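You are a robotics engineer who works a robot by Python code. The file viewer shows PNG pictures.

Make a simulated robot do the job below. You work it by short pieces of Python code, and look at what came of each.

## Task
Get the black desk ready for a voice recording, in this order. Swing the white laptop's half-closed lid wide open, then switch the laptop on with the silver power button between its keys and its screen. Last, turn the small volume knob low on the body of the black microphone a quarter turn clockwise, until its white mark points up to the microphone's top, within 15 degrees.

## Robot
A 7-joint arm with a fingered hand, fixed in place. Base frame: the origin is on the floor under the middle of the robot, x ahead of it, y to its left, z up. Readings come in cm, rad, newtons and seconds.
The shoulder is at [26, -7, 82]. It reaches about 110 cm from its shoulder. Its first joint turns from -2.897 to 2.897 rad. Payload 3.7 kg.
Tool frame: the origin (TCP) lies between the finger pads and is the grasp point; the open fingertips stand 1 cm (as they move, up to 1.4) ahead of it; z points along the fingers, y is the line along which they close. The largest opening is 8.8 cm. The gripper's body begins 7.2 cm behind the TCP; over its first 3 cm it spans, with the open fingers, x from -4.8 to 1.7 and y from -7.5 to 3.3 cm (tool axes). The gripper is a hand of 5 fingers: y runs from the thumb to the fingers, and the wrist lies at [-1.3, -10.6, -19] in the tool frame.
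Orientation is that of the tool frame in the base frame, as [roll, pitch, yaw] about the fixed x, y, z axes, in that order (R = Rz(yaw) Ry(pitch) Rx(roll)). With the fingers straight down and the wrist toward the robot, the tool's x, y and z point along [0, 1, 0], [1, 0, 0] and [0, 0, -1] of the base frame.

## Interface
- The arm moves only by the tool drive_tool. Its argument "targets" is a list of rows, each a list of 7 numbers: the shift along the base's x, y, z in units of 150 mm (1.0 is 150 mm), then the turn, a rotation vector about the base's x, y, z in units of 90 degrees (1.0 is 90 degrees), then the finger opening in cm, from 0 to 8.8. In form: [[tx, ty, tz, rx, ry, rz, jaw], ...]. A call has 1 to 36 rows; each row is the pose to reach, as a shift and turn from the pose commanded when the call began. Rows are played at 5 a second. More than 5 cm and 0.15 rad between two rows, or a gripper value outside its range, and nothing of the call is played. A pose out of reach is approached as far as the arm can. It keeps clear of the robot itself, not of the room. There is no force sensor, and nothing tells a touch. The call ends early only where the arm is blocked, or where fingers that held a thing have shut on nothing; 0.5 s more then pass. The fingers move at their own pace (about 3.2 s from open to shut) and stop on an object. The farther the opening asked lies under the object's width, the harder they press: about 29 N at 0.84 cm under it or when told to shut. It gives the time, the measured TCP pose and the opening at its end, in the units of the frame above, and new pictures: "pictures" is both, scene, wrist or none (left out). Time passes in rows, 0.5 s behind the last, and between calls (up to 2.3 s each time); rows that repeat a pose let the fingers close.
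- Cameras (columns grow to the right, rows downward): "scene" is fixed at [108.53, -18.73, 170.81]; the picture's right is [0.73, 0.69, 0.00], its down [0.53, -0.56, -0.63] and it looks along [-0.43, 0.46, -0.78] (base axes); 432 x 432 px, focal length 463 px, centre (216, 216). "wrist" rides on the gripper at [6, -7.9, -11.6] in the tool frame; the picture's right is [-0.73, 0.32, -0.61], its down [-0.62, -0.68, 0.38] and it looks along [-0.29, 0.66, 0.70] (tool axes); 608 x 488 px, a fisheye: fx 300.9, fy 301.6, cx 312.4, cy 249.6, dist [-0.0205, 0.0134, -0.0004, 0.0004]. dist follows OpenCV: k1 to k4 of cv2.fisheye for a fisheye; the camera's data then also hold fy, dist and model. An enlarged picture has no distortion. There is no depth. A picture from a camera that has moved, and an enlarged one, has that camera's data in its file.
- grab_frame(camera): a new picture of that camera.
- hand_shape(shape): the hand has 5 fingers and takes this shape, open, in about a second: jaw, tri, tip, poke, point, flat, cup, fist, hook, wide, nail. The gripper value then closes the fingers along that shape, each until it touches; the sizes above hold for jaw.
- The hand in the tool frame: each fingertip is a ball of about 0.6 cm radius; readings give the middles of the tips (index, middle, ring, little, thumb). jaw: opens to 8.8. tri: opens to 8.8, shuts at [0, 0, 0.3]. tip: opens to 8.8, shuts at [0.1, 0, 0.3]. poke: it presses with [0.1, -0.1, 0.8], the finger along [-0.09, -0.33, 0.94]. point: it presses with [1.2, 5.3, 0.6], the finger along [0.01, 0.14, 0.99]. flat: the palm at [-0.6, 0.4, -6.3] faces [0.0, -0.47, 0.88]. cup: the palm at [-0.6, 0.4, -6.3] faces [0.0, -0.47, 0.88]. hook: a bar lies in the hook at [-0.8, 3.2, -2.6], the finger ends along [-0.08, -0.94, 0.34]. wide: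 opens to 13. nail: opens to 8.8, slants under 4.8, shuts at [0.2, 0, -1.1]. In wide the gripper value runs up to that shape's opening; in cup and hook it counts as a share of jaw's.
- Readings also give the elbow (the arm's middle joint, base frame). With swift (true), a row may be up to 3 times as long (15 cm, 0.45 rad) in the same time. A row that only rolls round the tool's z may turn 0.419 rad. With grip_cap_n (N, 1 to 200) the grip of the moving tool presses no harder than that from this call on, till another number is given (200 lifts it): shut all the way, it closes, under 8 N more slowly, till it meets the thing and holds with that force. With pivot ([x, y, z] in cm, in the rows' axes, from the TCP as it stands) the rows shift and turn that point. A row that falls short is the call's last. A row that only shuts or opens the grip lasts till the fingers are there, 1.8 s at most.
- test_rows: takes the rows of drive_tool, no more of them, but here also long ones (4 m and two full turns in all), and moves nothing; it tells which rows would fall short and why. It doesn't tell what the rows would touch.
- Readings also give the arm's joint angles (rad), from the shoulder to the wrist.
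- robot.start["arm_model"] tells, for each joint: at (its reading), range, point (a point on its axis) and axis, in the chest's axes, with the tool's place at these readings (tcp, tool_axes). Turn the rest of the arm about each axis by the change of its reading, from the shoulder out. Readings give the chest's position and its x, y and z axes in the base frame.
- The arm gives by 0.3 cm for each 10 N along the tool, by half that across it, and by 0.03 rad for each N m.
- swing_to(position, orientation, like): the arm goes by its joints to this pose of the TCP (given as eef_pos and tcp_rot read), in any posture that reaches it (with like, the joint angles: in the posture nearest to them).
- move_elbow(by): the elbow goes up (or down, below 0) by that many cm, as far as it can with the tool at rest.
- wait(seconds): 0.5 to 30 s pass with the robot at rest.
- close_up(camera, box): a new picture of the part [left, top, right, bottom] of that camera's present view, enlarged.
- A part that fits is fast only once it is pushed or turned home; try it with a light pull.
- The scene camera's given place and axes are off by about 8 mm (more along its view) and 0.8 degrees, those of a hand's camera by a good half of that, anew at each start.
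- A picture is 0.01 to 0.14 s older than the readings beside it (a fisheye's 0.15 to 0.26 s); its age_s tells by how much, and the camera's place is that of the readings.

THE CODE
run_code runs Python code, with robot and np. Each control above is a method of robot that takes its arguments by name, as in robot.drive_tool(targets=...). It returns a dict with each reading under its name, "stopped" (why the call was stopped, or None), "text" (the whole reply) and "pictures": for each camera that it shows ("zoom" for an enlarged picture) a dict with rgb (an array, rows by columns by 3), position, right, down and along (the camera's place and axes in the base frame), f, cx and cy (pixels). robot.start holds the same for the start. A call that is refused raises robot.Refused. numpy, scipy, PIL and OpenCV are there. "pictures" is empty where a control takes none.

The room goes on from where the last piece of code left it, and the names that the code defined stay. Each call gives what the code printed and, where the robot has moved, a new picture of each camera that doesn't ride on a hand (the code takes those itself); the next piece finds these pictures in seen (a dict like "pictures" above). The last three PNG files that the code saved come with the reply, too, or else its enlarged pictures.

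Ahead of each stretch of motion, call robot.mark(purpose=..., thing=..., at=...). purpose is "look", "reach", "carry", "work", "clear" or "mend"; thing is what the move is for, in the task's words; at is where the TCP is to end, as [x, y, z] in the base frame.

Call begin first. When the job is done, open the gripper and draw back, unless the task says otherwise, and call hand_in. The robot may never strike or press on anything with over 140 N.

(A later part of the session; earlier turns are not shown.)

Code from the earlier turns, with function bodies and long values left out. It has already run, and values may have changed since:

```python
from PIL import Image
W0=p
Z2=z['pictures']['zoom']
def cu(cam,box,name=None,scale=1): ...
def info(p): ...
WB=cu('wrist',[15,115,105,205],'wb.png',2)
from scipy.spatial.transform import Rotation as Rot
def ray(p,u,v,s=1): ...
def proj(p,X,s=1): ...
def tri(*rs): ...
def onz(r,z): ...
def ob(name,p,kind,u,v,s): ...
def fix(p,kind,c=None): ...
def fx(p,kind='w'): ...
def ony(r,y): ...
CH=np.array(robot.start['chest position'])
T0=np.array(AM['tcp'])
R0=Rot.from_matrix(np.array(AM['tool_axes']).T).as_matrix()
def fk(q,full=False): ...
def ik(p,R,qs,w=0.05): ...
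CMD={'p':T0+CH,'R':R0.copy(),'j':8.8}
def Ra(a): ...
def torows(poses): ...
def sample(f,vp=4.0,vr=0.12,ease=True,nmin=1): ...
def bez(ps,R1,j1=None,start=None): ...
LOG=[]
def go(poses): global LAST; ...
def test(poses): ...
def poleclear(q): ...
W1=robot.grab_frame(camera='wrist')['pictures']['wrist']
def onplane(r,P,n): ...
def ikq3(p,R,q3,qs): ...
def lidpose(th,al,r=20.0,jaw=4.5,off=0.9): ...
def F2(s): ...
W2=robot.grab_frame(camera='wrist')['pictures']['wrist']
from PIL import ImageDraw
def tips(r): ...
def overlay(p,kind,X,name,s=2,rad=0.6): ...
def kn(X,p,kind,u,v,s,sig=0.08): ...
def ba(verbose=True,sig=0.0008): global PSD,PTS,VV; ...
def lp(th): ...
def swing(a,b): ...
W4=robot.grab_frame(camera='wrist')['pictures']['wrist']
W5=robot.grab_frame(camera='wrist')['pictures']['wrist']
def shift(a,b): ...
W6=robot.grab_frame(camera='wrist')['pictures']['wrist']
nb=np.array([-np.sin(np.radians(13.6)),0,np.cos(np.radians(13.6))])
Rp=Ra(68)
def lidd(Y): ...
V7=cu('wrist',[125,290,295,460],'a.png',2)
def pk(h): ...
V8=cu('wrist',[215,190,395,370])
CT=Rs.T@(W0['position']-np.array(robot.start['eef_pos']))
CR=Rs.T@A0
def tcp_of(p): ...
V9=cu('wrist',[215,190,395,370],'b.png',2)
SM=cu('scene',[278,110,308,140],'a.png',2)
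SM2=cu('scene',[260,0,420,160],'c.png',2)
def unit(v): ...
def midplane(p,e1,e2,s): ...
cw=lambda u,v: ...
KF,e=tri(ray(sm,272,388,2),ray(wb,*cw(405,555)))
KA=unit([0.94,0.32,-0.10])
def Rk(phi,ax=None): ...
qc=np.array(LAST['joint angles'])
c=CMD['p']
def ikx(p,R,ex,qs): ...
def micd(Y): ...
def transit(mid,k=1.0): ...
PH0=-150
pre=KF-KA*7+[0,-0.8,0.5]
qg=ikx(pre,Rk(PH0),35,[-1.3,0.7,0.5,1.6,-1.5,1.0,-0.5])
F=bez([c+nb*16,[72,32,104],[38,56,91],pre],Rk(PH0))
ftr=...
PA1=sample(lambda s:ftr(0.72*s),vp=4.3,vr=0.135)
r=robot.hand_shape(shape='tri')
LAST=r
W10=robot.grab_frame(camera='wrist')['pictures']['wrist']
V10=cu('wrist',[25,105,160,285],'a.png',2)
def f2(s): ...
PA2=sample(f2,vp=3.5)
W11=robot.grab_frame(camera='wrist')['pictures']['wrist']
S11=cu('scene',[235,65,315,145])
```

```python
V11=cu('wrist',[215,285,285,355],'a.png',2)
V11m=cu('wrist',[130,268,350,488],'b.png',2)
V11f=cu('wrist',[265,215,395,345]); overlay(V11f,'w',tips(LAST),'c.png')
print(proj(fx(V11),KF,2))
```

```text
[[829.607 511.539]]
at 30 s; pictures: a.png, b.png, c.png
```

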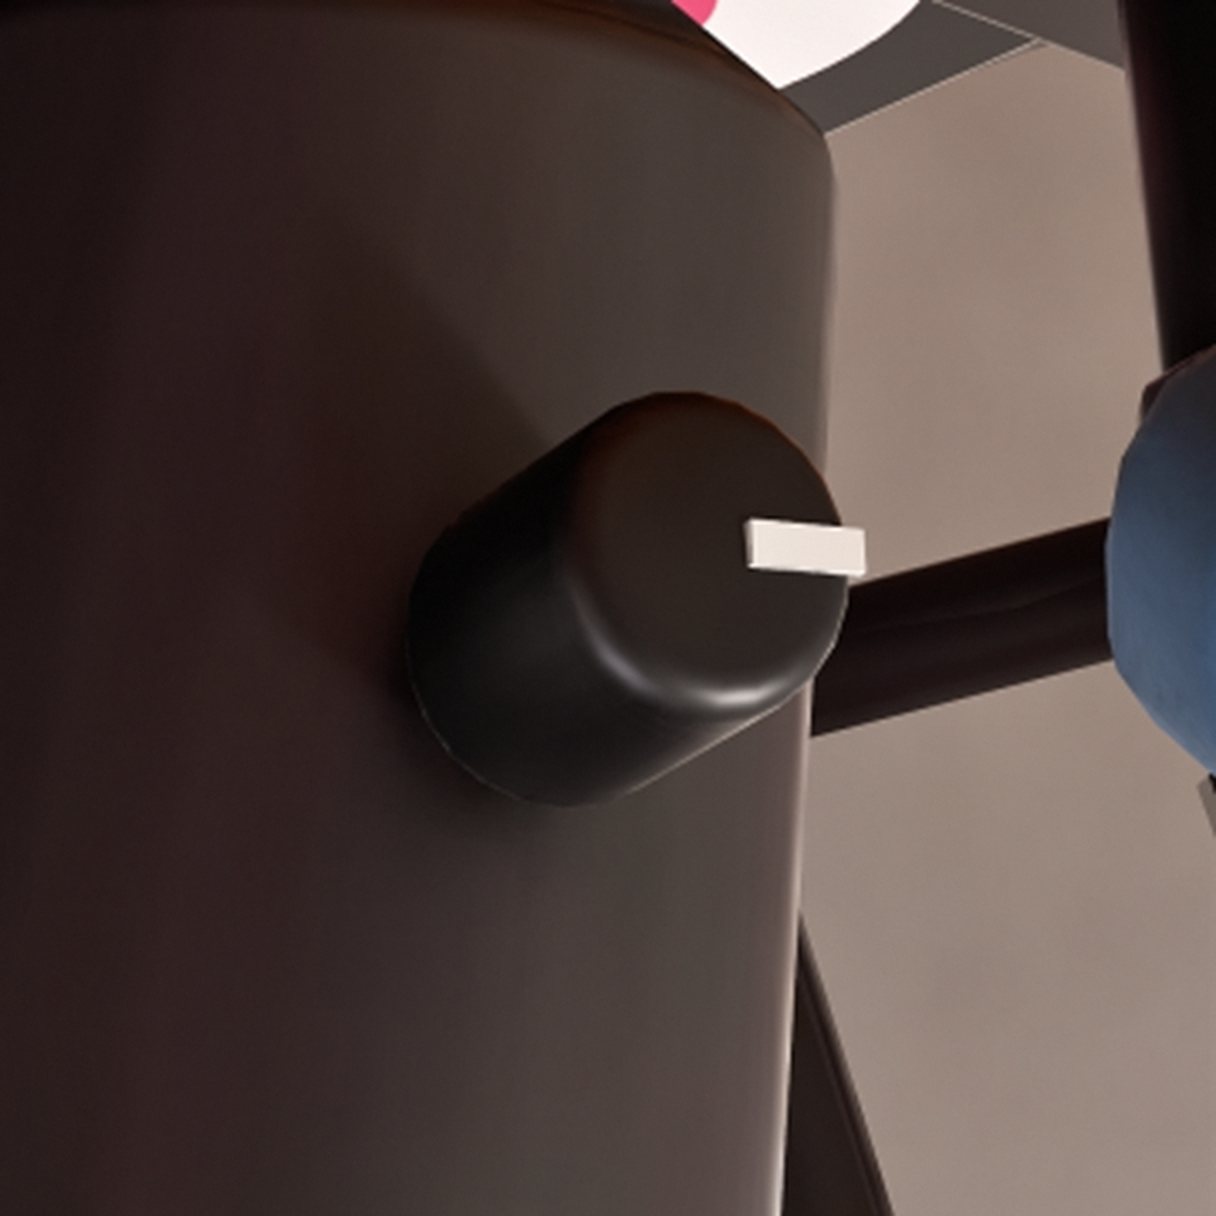

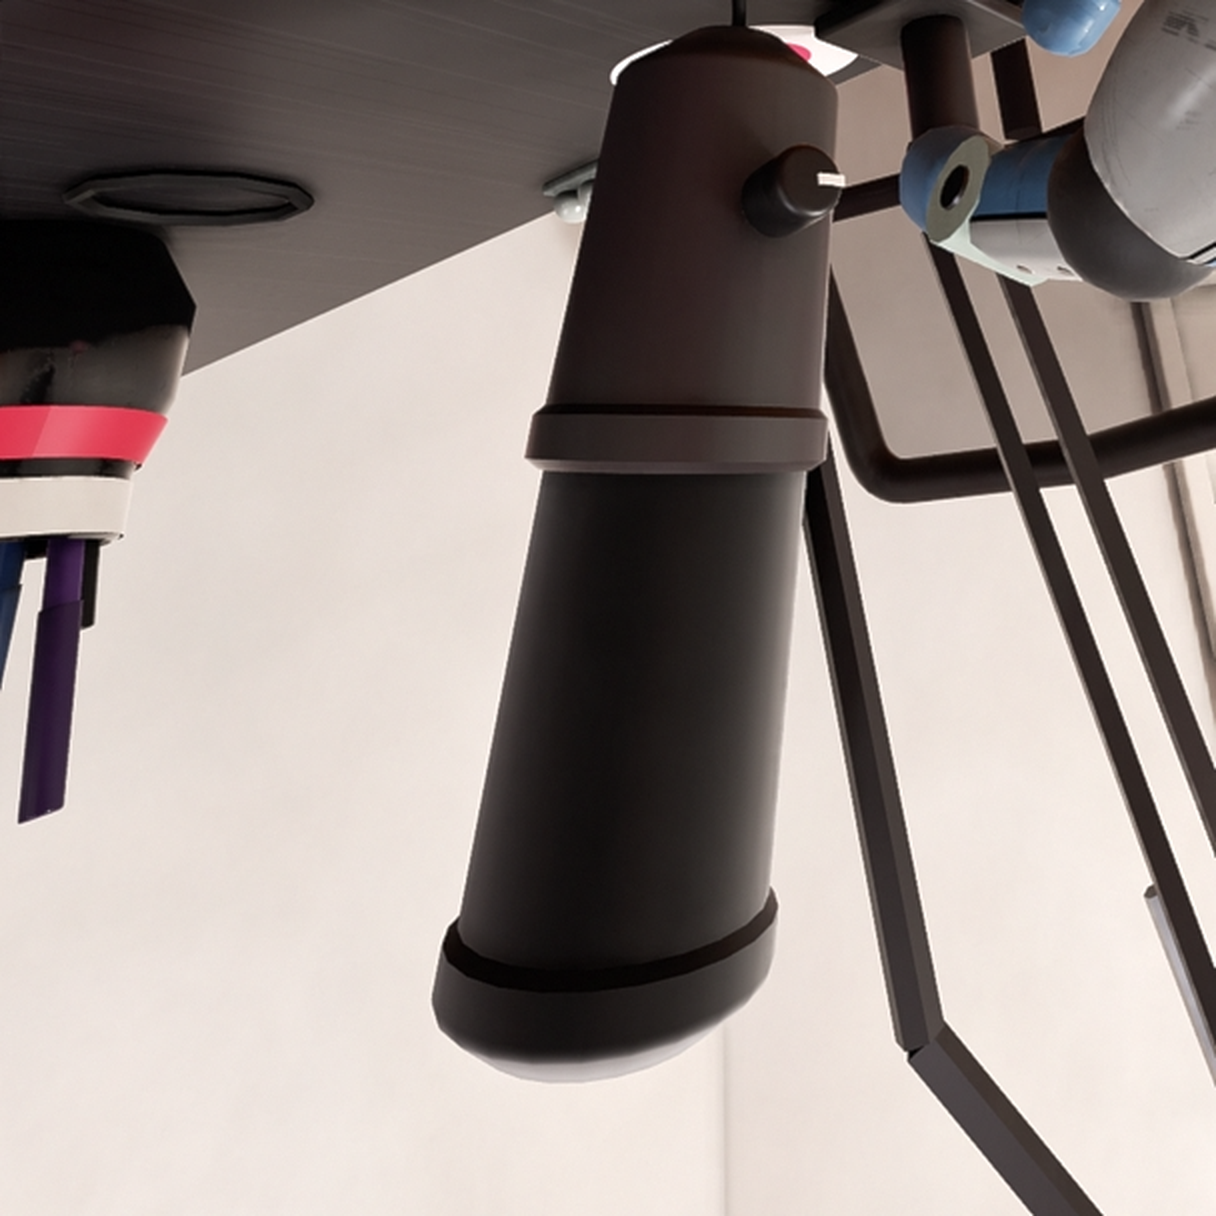

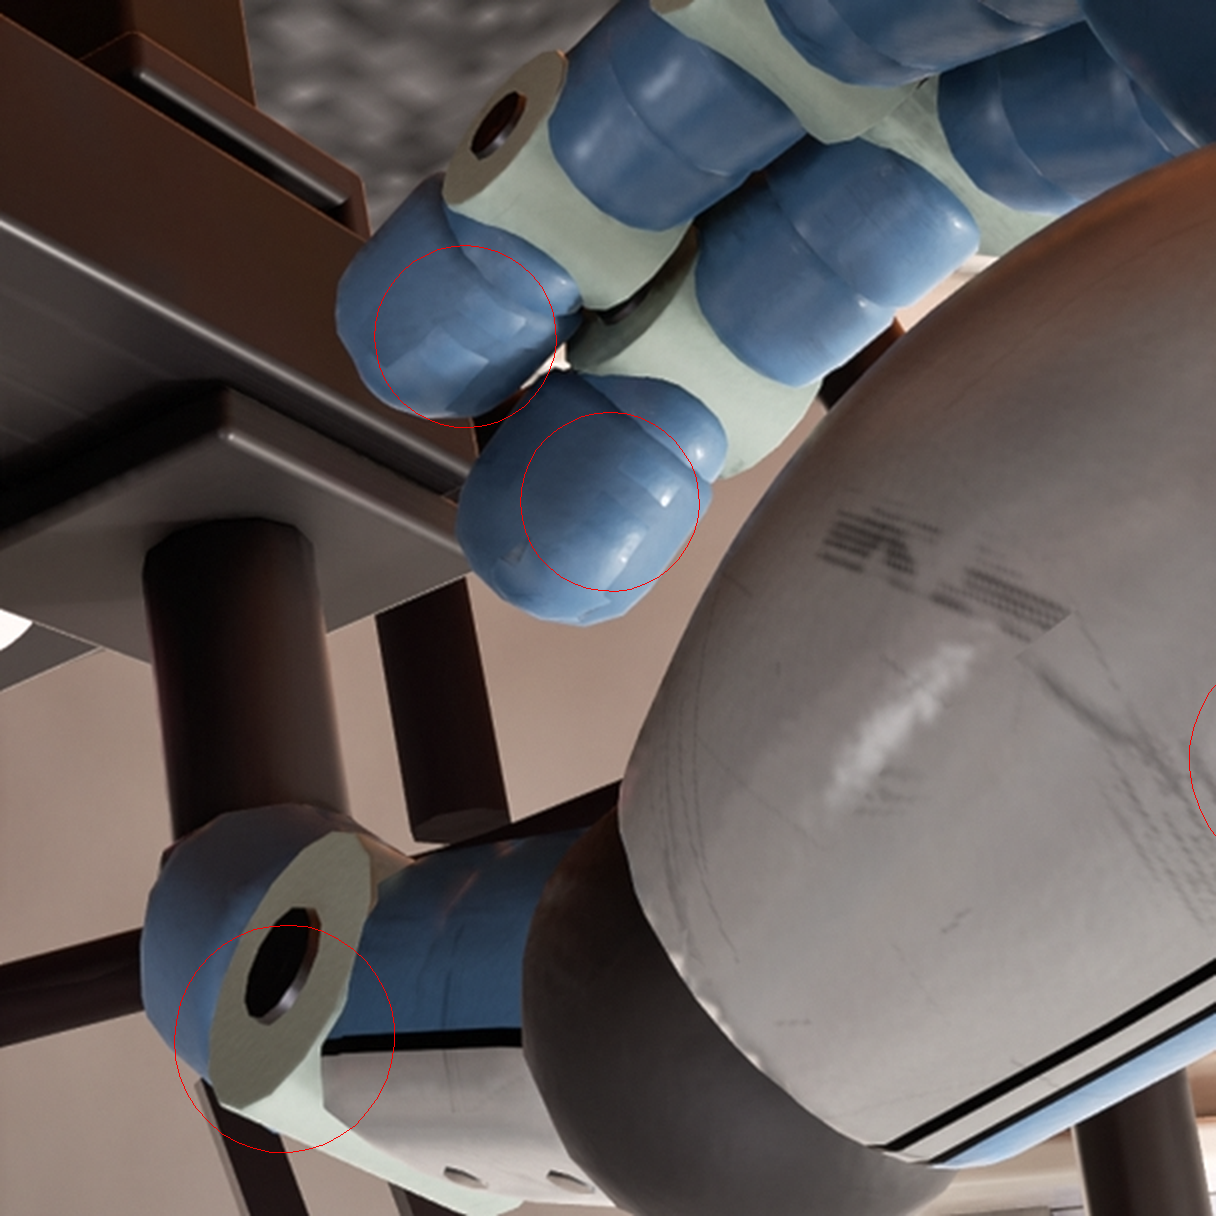

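```python
for n,a in {'d1':(1146,676),'d2':(1133,737),'d3':(873,613),'d4':(910,707),'d6':(496,620),'d12':(455,228),'kFN':(448,1107),'kCTRL':(618,1091),'kALT':(256,1125)}.items(): ob(n,V10,'w',*a,2)
ob('mface',V11,'w',718,543,2); ob('mface',WB,'w',*cw(400,570),1); ob('mface',SM,'s',266,388,2)
ob('mout',V11,'w',865,552,2); ob('mout',WB,'w',*cw(185,497),1)
ob('mjoint~',V11m,'w',925,1045,2); ob('mjoint~',WB,'w',355,336,2); ob('mjoint~',SM2,'s',326,405,2)
ob('lpow',V8,'w',430,738,2); ob('lDEL',V8,'w',331,1012,2)
T11=tips(LAST)
for i,a in {0:(315,610),1:(338,557),4:(314,510)}.items(): kn(T11[i],S11,'s',*a,2,0.15)
kn(T11[0],V11f,'w',436,320,2,0.1);kn(T11[1],V11f,'w',566,520,2,0.1)
ba()
for n in('mface','mout','mictop'): print(n,PTS[n],PSD[n])
sm,wb,z2,v11,v11m=fx(SM,'s'),fx(WB),fx(Z2,'s'),fx(V11),fx(V11m)
n1,a1=midplane(sm,((320,319),(430,356)),((262,468),(380,507)),2)
n2,a2=midplane(wb,(cw(230,435),cw(420,280)),(cw(625,655),cw(805,490)),1)
n3,a3=midplane(v11,((460,516),(610,412)),((630,792),(790,697)),2)
ax=np.linalg.svd(np.array([n1,n2,2*n3]))[2][-1]; ax*=np.sign(ax[0]); print('axis',ax,[ax@n for n in(n1,n2,n3)])
m1,b1=midplane(z2,((178,122),(148,215)),((282,160),(248,250)),1)
m2,b2=midplane(wb,((568,555),(579,700)),((848,620),(840,755)),2)
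m3,b3=midplane(v11m,((541,480),(461,905)),((806,480),(769,885)),2)
up=np.linalg.svd(np.array([m1,0.4*m2,3*m3]))[2][-1]; up*=np.sign(up[2]); print('up',up,[up@n for n in(m1,m2,m3)],up@ax)
KF=PTS['mface']
foot=np.linalg.lstsq(np.array([m1,m2,3*m3,up]),[m1@z2['position'],m2@wb['position'],3*m3@v11m['position'],up@KF],rcond=None)[0]
print(foot,unit(foot-KF),np.linalg.norm(foot-KF))
print('radius',[(KF-sm['position'])@n for n in a1],[(KF-wb['position'])@n for n in a2],[(KF-v11['position'])@n for n in a3])
print(tcp_of(V11)[0],tcp_of(W11)[0],CMD['p'])
```

```text
w [ 0.043  0.532 -0.558] [-0.133 -0.049  0.193] sd [0.046 0.048 0.062] [0.105 0.091 0.092]
s [-0.357  0.571 -0.64 ] [ 0.152 -1.336 -0.373] desk 75.05791828136253 0.09548511748556983
rms 0.5886031595855947 bad [] kn [1.411 0.776 0.329 1.134 1.031 0.463 0.493 2.857 2.521 1.054 0.547 0.325 1.557 2.017]
 view [-0.011  0.007  0.034] [-0.004  0.034  0.016]
 view [0.032 0.021 0.004] [-0.036  0.066 -0.003]
 view [ 0.02  -0.032 -0.022] [0.095 0.011 0.014]
 view [-0.003 -0.02   0.054] [0.08  0.028 0.076]
 view [ 0.002  0.028 -0.061] [-0.114 -0.03  -0.038]
 view [ 0.04   0.003 -0.038] [-0.035  0.017 -0.043]
 view [ 0.023 -0.038  0.009] [0.061 0.04  0.003]
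mface [48.212 69.769 83.508] [0.085 0.099 0.088]
mout [48.006 70.558 83.482] [0.1   0.121 0.097]
mictop [54.869 70.732 96.385] [0.411 0.65  0.757]
axis [ 0.958  0.288 -0.006] [np.float64(-0.012121902399309463), np.float64(0.003191455599100757), np.float64(-0.0023243199739944966)]
up [ 0.166 -0.041  0.985] [np.float64(-3.6343882453182014e-05), np.float64(0.0018534966813419157), np.float64(3.169058789803561e-05)] 0.1411854371685807
[52.665 71.164 82.817] [ 0.944  0.296 -0.146] 4.716320483842576
radius [np.float64(0.8087942373368714), np.float64(-0.7601310378396458)] [np.float64(0.8327555899811206), np.float64(-0.788826773242611)] [np.float64(0.7933280089393124), np.float64(-0.7809894908323746)]
[41.691 66.59  84.539] [41.691 66.59  84.539] [41.415 66.959 84.62 ]
at 30 s; pictures: none, as the robot has not moved
```

```python
views=[(W1,0),(W2,1),(W4,3),(W5,4),(W6,5),(V7,6),(V8,7),(V9,8),(V10,9),(V11,10)]
print('start',CT,R0.T@(W0['position']-(T0+CH)))
for p,i in views:
    c_,r=LOG[i]; Rm=Rot.from_euler('xyz',r['tcp_rot']).as_matrix(); pf,Rf=fk(np.array(r['joint angles']))
    print(i,Rm.T@(p['position']-np.array(r['eef_pos'])),c_['R'].T@(p['position']-c_['p']),Rf.T@(p['position']-pf))
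def drawknob(p,kind,name,s,axes,crop=None):
    q=fx(p,kind); rgb=(255*(p['rgb']/255.)**0.5).astype(np.uint8)
    im=Image.fromarray(rgb); im=im.resize((im.width*s,im.height*s),Image.BICUBIC); d=ImageDraw.Draw(im)
    for a_,col in axes:
        R=Rk(0,a_); t=np.linspace(0,2*np.pi,60)
        for h in(0.15,1.5):
            uv=proj(q,KF+a_*h+0.79*(np.outer(np.cos(t),R[:,0])+np.outer(np.sin(t),R[:,1])),s)
            d.line([tuple(k) for k in uv],fill=col,width=1)
    if crop: im=im.crop([k*s for k in crop])
    im.save(name)
axs=[(ax,(255,0,0)),(unit(foot-KF),(0,255,0))]
drawknob(V11,'w','a.png',3,axs,(170,160,470,460)); drawknob(SM,'s','b.png',6,axs,(100,130,260,290)); drawknob(WB,'w','c.png',12,axs,(270,410,350,490))
```

```text
start [  5.815  -7.734 -11.755] [  5.87   -7.737 -11.72 ]
0 [  5.886  -7.794 -11.616] [  6.158  -7.957 -11.556] [  5.972  -7.852 -11.545]
1 [  5.867  -7.734 -11.534] [  5.676  -7.878 -11.423] [  5.65   -7.84  -11.483]
3 [  5.916  -7.816 -11.687] [  5.925  -7.841 -11.625] [  5.748  -7.843 -11.586]
4 [  5.84   -7.801 -11.772] [  5.851  -7.832 -11.561] [  5.911  -7.806 -11.534]
5 [  5.91   -7.975 -11.577] [  5.948  -7.991 -11.698] [  5.782  -7.844 -11.434]
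6 [  5.968  -7.807 -11.375] [  5.838  -7.904 -11.377] [  5.919  -7.75  -11.405]
7 [  5.948  -7.698 -11.698] [  5.703  -7.993 -11.72 ] [  5.867  -7.795 -11.57 ]
8 [  5.797  -7.864 -11.636] [  5.783  -7.796 -11.847] [  5.781  -7.835 -11.559]
9 [  5.984  -7.973 -11.473] [  6.041  -8.091 -11.69 ] [  6.128  -7.826 -11.417]
10 [  6.069  -7.971 -11.626] [  6.185  -7.956 -11.587] [  6.071  -7.839 -11.605]
at 30 s; pictures: a.png, b.png, c.png
```

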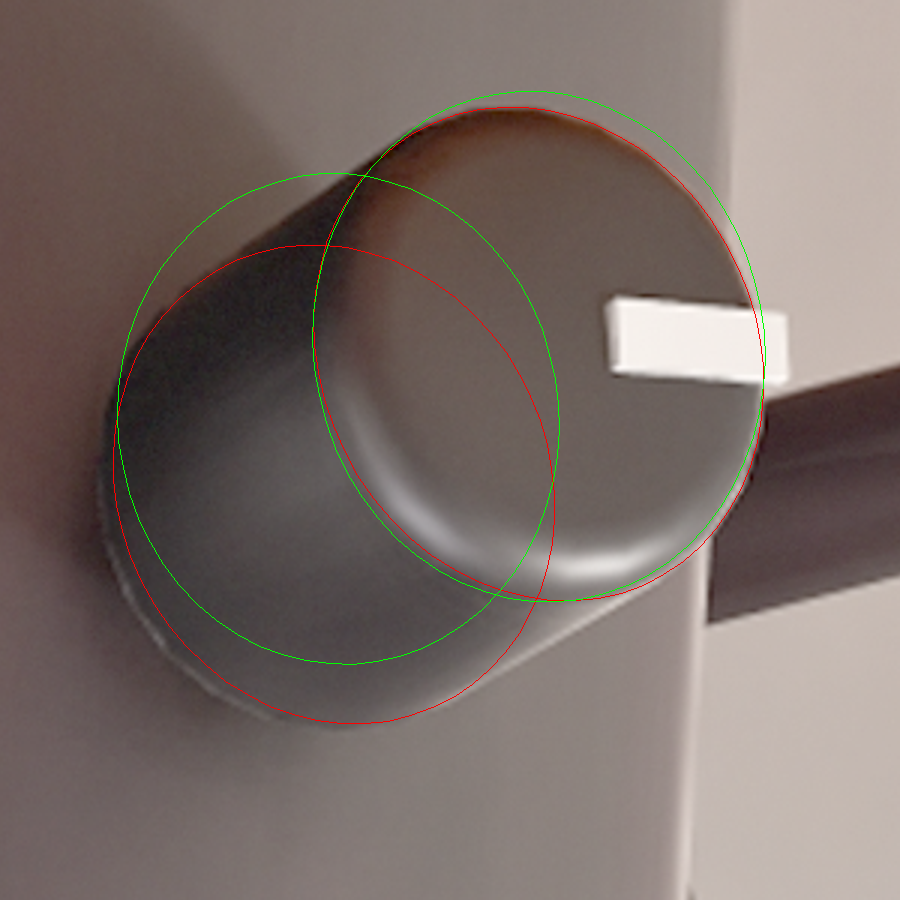

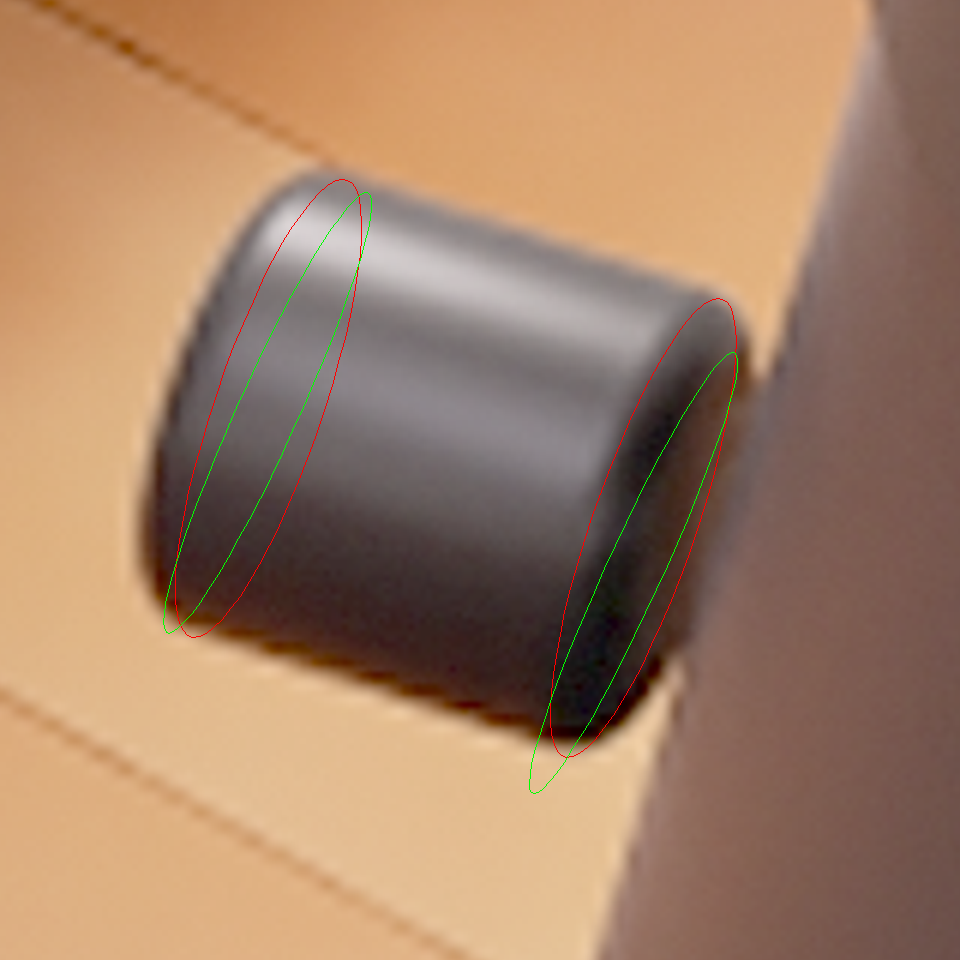

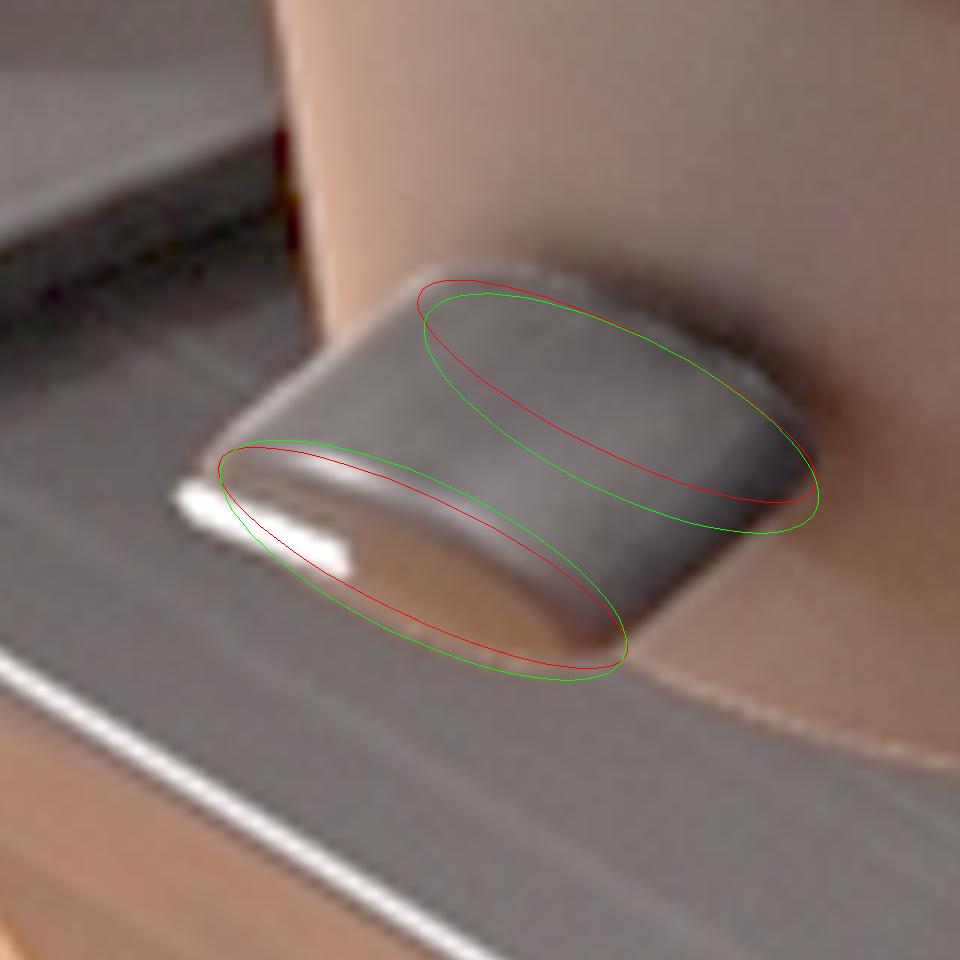

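```python
KA=unit([0.959,0.284,0]); LV=np.cross([0,0,1],KA); UV=np.array([0,0,1.])
def markang(p,a,b,s=2,kind='w'):
    q=fx(p,kind); A=onplane(ray(q,*a,s),KF-0.05*KA,KA);B=onplane(ray(q,*b,s),KF-0.05*KA,KA); d=B-A
    return np.degrees(np.arctan2(d@UV,d@LV)),np.linalg.norm(d)
print('mark',markang(V11,(750,519),(864,529)),markang(V11,(750,568),(865,576)),'mic top',np.degrees(np.arctan2(up@UV,up@LV)))
G=KF+KA*0.35
go(sample(bez([G-KA*3.5,G],Rk(PH0),2.8),vp=1.6))
V12=cu('wrist',[255,225,365,335],'a.png',2)
S12=cu('scene',[268,102,308,142],'b.png',2)
print(tips(LAST)[[0,1,4]]@Rk(PH0)-KF@Rk(PH0))
```

```text
mark (np.float64(0.15187443450825533), np.float64(0.6183039478068021)) (np.float64(-0.4076654408854562), np.float64(0.6206302268061379)) mic top 95.01774865378482
t: 31.3
eef_pos: [48.59, 69.73, 83.52]
tcp_rot: [-1.576, 0.521, -1.284]
width: 2.89
shape: tri
fingertips: [[0.66, 2.04, 0.29], [-0.6, 1.97, 0.35], [-2.08, -0.6, -4.6], [-3.07, -0.73, -5.13], [0.0, -2.13, 0.27]]
joint angles: [-1.262, 0.7, 0.34, 1.562, -1.627, 0.853, -0.534]
elbow: [34.44, 24.81, 115.17]
joints allow a turn about the tool's z of: [3.316, -2.618]
chest position: [26.08, 0.12, 81.88]
chest axes: [[1.0, 0.0, -0.0008], [0.0, 1.0, -0.001], [0.0008, 0.001, 1.0]]
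err [ 0.042 -0.139  0.012] [-0.216  0.206  0.085] stopped None
[[ 0.785  1.957  0.631]
 [-0.475  1.891  0.692]
 [ 0.115 -2.211  0.631]]
at 31 s; pictures: scene, a.png, b.png
```

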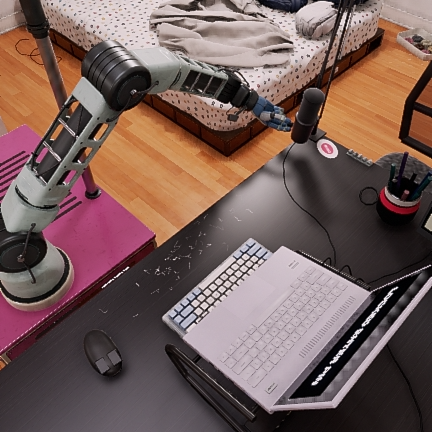

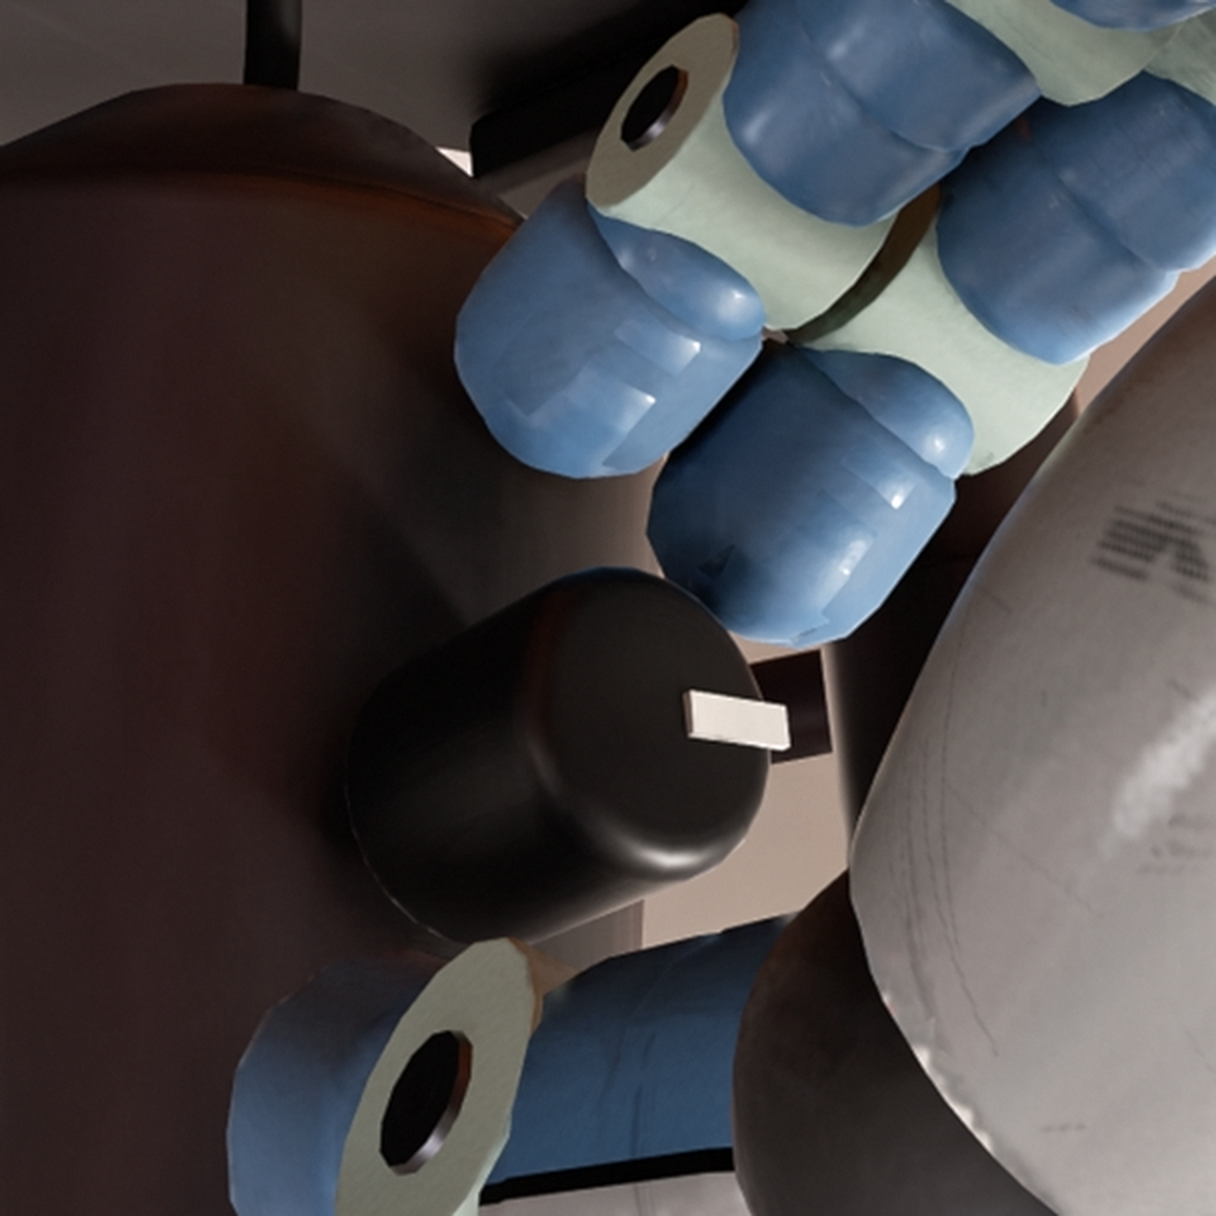

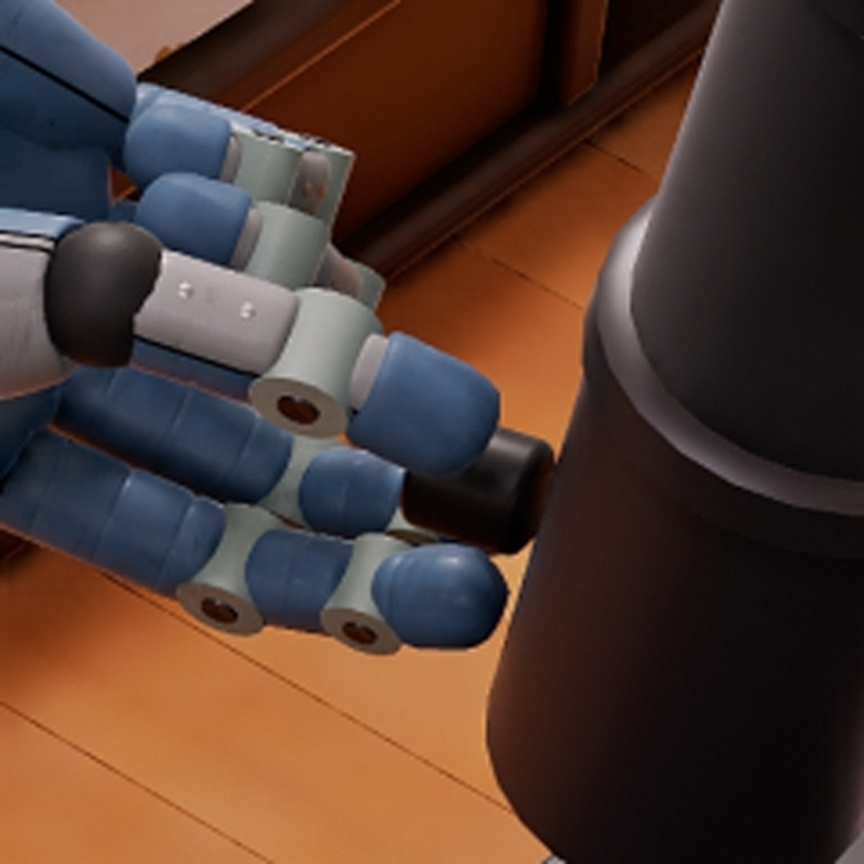

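```python
print(proj(fx(V12),KF,2), (onplane(ray(fx(V12),658,711,2),KF,KA)-KF)@Rk(PH0))
CTm=np.array([5.92,-7.83,-11.6])
def tcp_of(p):
    R=np.stack([p['right'],p['down'],p['along']],1)@CR.T; return p['position']-R@CTm,R
print((tcp_of(V12)[0]-KF)@Rk(PH0))
def turn(a,b,j): return sample(lambda s:(G,Rk(PH0+a+(b-a)*s),j),vr=0.11)
test(turn(0,110,0))
robot.mark(purpose='work',thing="small volume knob of the black microphone",at=[float(v) for v in G])
def go(poses,**kw):
    global LAST
    r=robot.drive_tool(targets=torows(poses),**kw); LAST=r
    CMD['p'],CMD['R'],CMD['j']=poses[-1]
    Rm=Rot.from_euler('xyz',r['tcp_rot']).as_matrix()
    print(r['text']); print('err',np.array(r['eef_pos'])-CMD['p'],np.degrees(Rot.from_matrix(Rm@CMD['R'].T).as_rotvec()),'stopped',r['stopped'])
    LOG.append((dict(CMD),r))
    return r
G=KF+KA*0.35+LV*0.1
go([(G,Rk(PH0),0.0)]*6,grip_cap_n=12)
V13=cu('wrist',[255,225,365,335],'a.png',2)
S13=cu('scene',[268,102,308,142],'b.png',2)
```

```text
[[680.394 711.76 ]] [ 0.112 -0.079  0.   ]
[ 0.217 -0.104  0.43 ]
every row is in reach
fingertips at the last pose, as now bent (base frame): [[48.3, 71.7, 84.6], [48.6, 70.6, 85.5], [44.7, 66.6, 84.4], [44.3, 65.7, 84.9], [49.2, 68.6, 81.9]]
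t: 33.0
eef_pos: [48.66, 70.06, 83.61]
tcp_rot: [-1.576, 0.521, -1.284]
width: 0.92
shape: tri
fingertips: [[0.75, 1.03, 0.29], [-0.8, 0.99, 0.31], [-2.1, -0.53, -5.04], [-3.04, -0.73, -5.47], [0.02, -1.08, 0.21]]
joint angles: [-1.262, 0.703, 0.34, 1.555, -1.625, 0.853, -0.539]
elbow: [34.9, 24.95, 114.95]
joints allow a turn about the tool's z of: [3.316, -2.618]
chest position: [26.08, 0.12, 81.88]
chest axes: [[1.0, 0.0, -0.0008], [0.0, 1.0, -0.001], [0.0008, 0.001, 1.0]]
err [0.14  0.095 0.102] [-0.216  0.206  0.085] stopped None
at 33 s; pictures: scene, a.png, b.png
```

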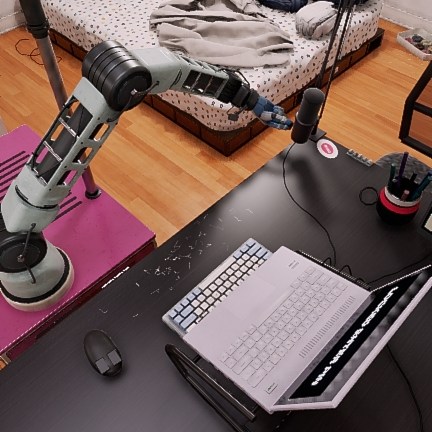

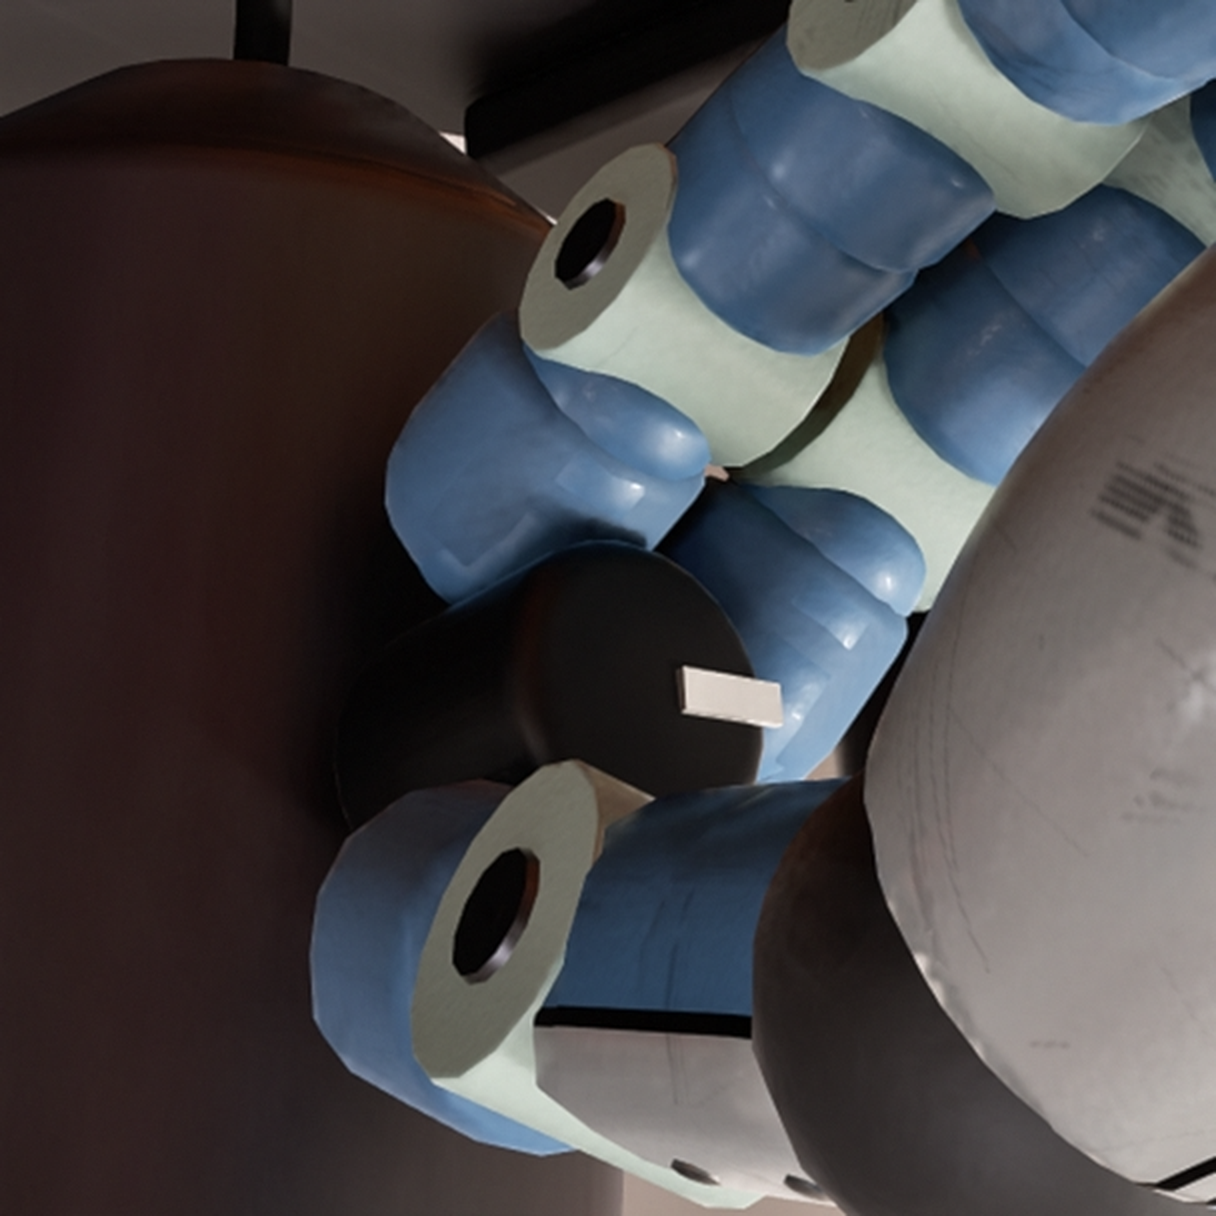

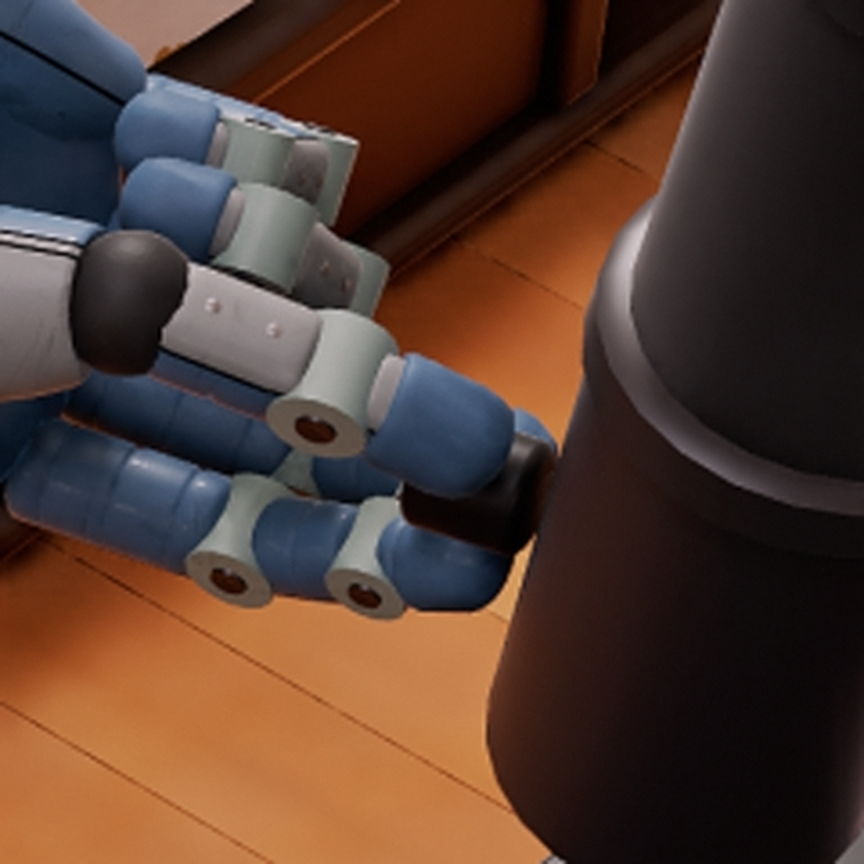

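```python
off=np.array([0,0.08,0]); C=G+Rk(PH0)@off
def turn(a,b,j): return sample(lambda s:(C-Rk(PH0+a+(b-a)*s)@off,Rk(PH0+a+(b-a)*s),j),vr=0.10)
go(turn(0,92,0.0))
V14=cu('wrist',[255,225,365,335],'a.png',2)
S14=cu('scene',[268,102,308,142],'b.png',2)
W14=robot.grab_frame(camera='wrist')['pictures']['wrist']
Image.fromarray(W14['rgb']).resize((1216,976),Image.LANCZOS).save('c.png')
```

```text
t: 37.2
eef_pos: [48.59, 69.88, 83.41]
tcp_rot: [1.57, 1.01, 1.858]
width: 0.8
shape: tri
fingertips: [[0.79, 1.0, 0.35], [-0.64, 0.95, 0.25], [-2.09, -0.45, -5.51], [-3.09, -0.57, -5.94], [0.18, -1.18, 0.16]]
joint angles: [-1.134, 0.86, 0.454, 1.761, -2.745, 1.543, 1.473]
elbow: [40.28, 27.76, 109.72]
joints allow a turn about the tool's z of: [1.571, -4.189]
chest position: [26.09, 0.13, 81.88]
chest axes: [[1.0, 0.0, -0.0009], [0.0, 1.0, -0.0011], [0.0009, 0.0011, 1.0]]
err [ 0.063 -0.058  0.013] [ 0.133  0.014 -0.002] stopped None
at 37 s; pictures: scene, a.png, b.png, c.png
```

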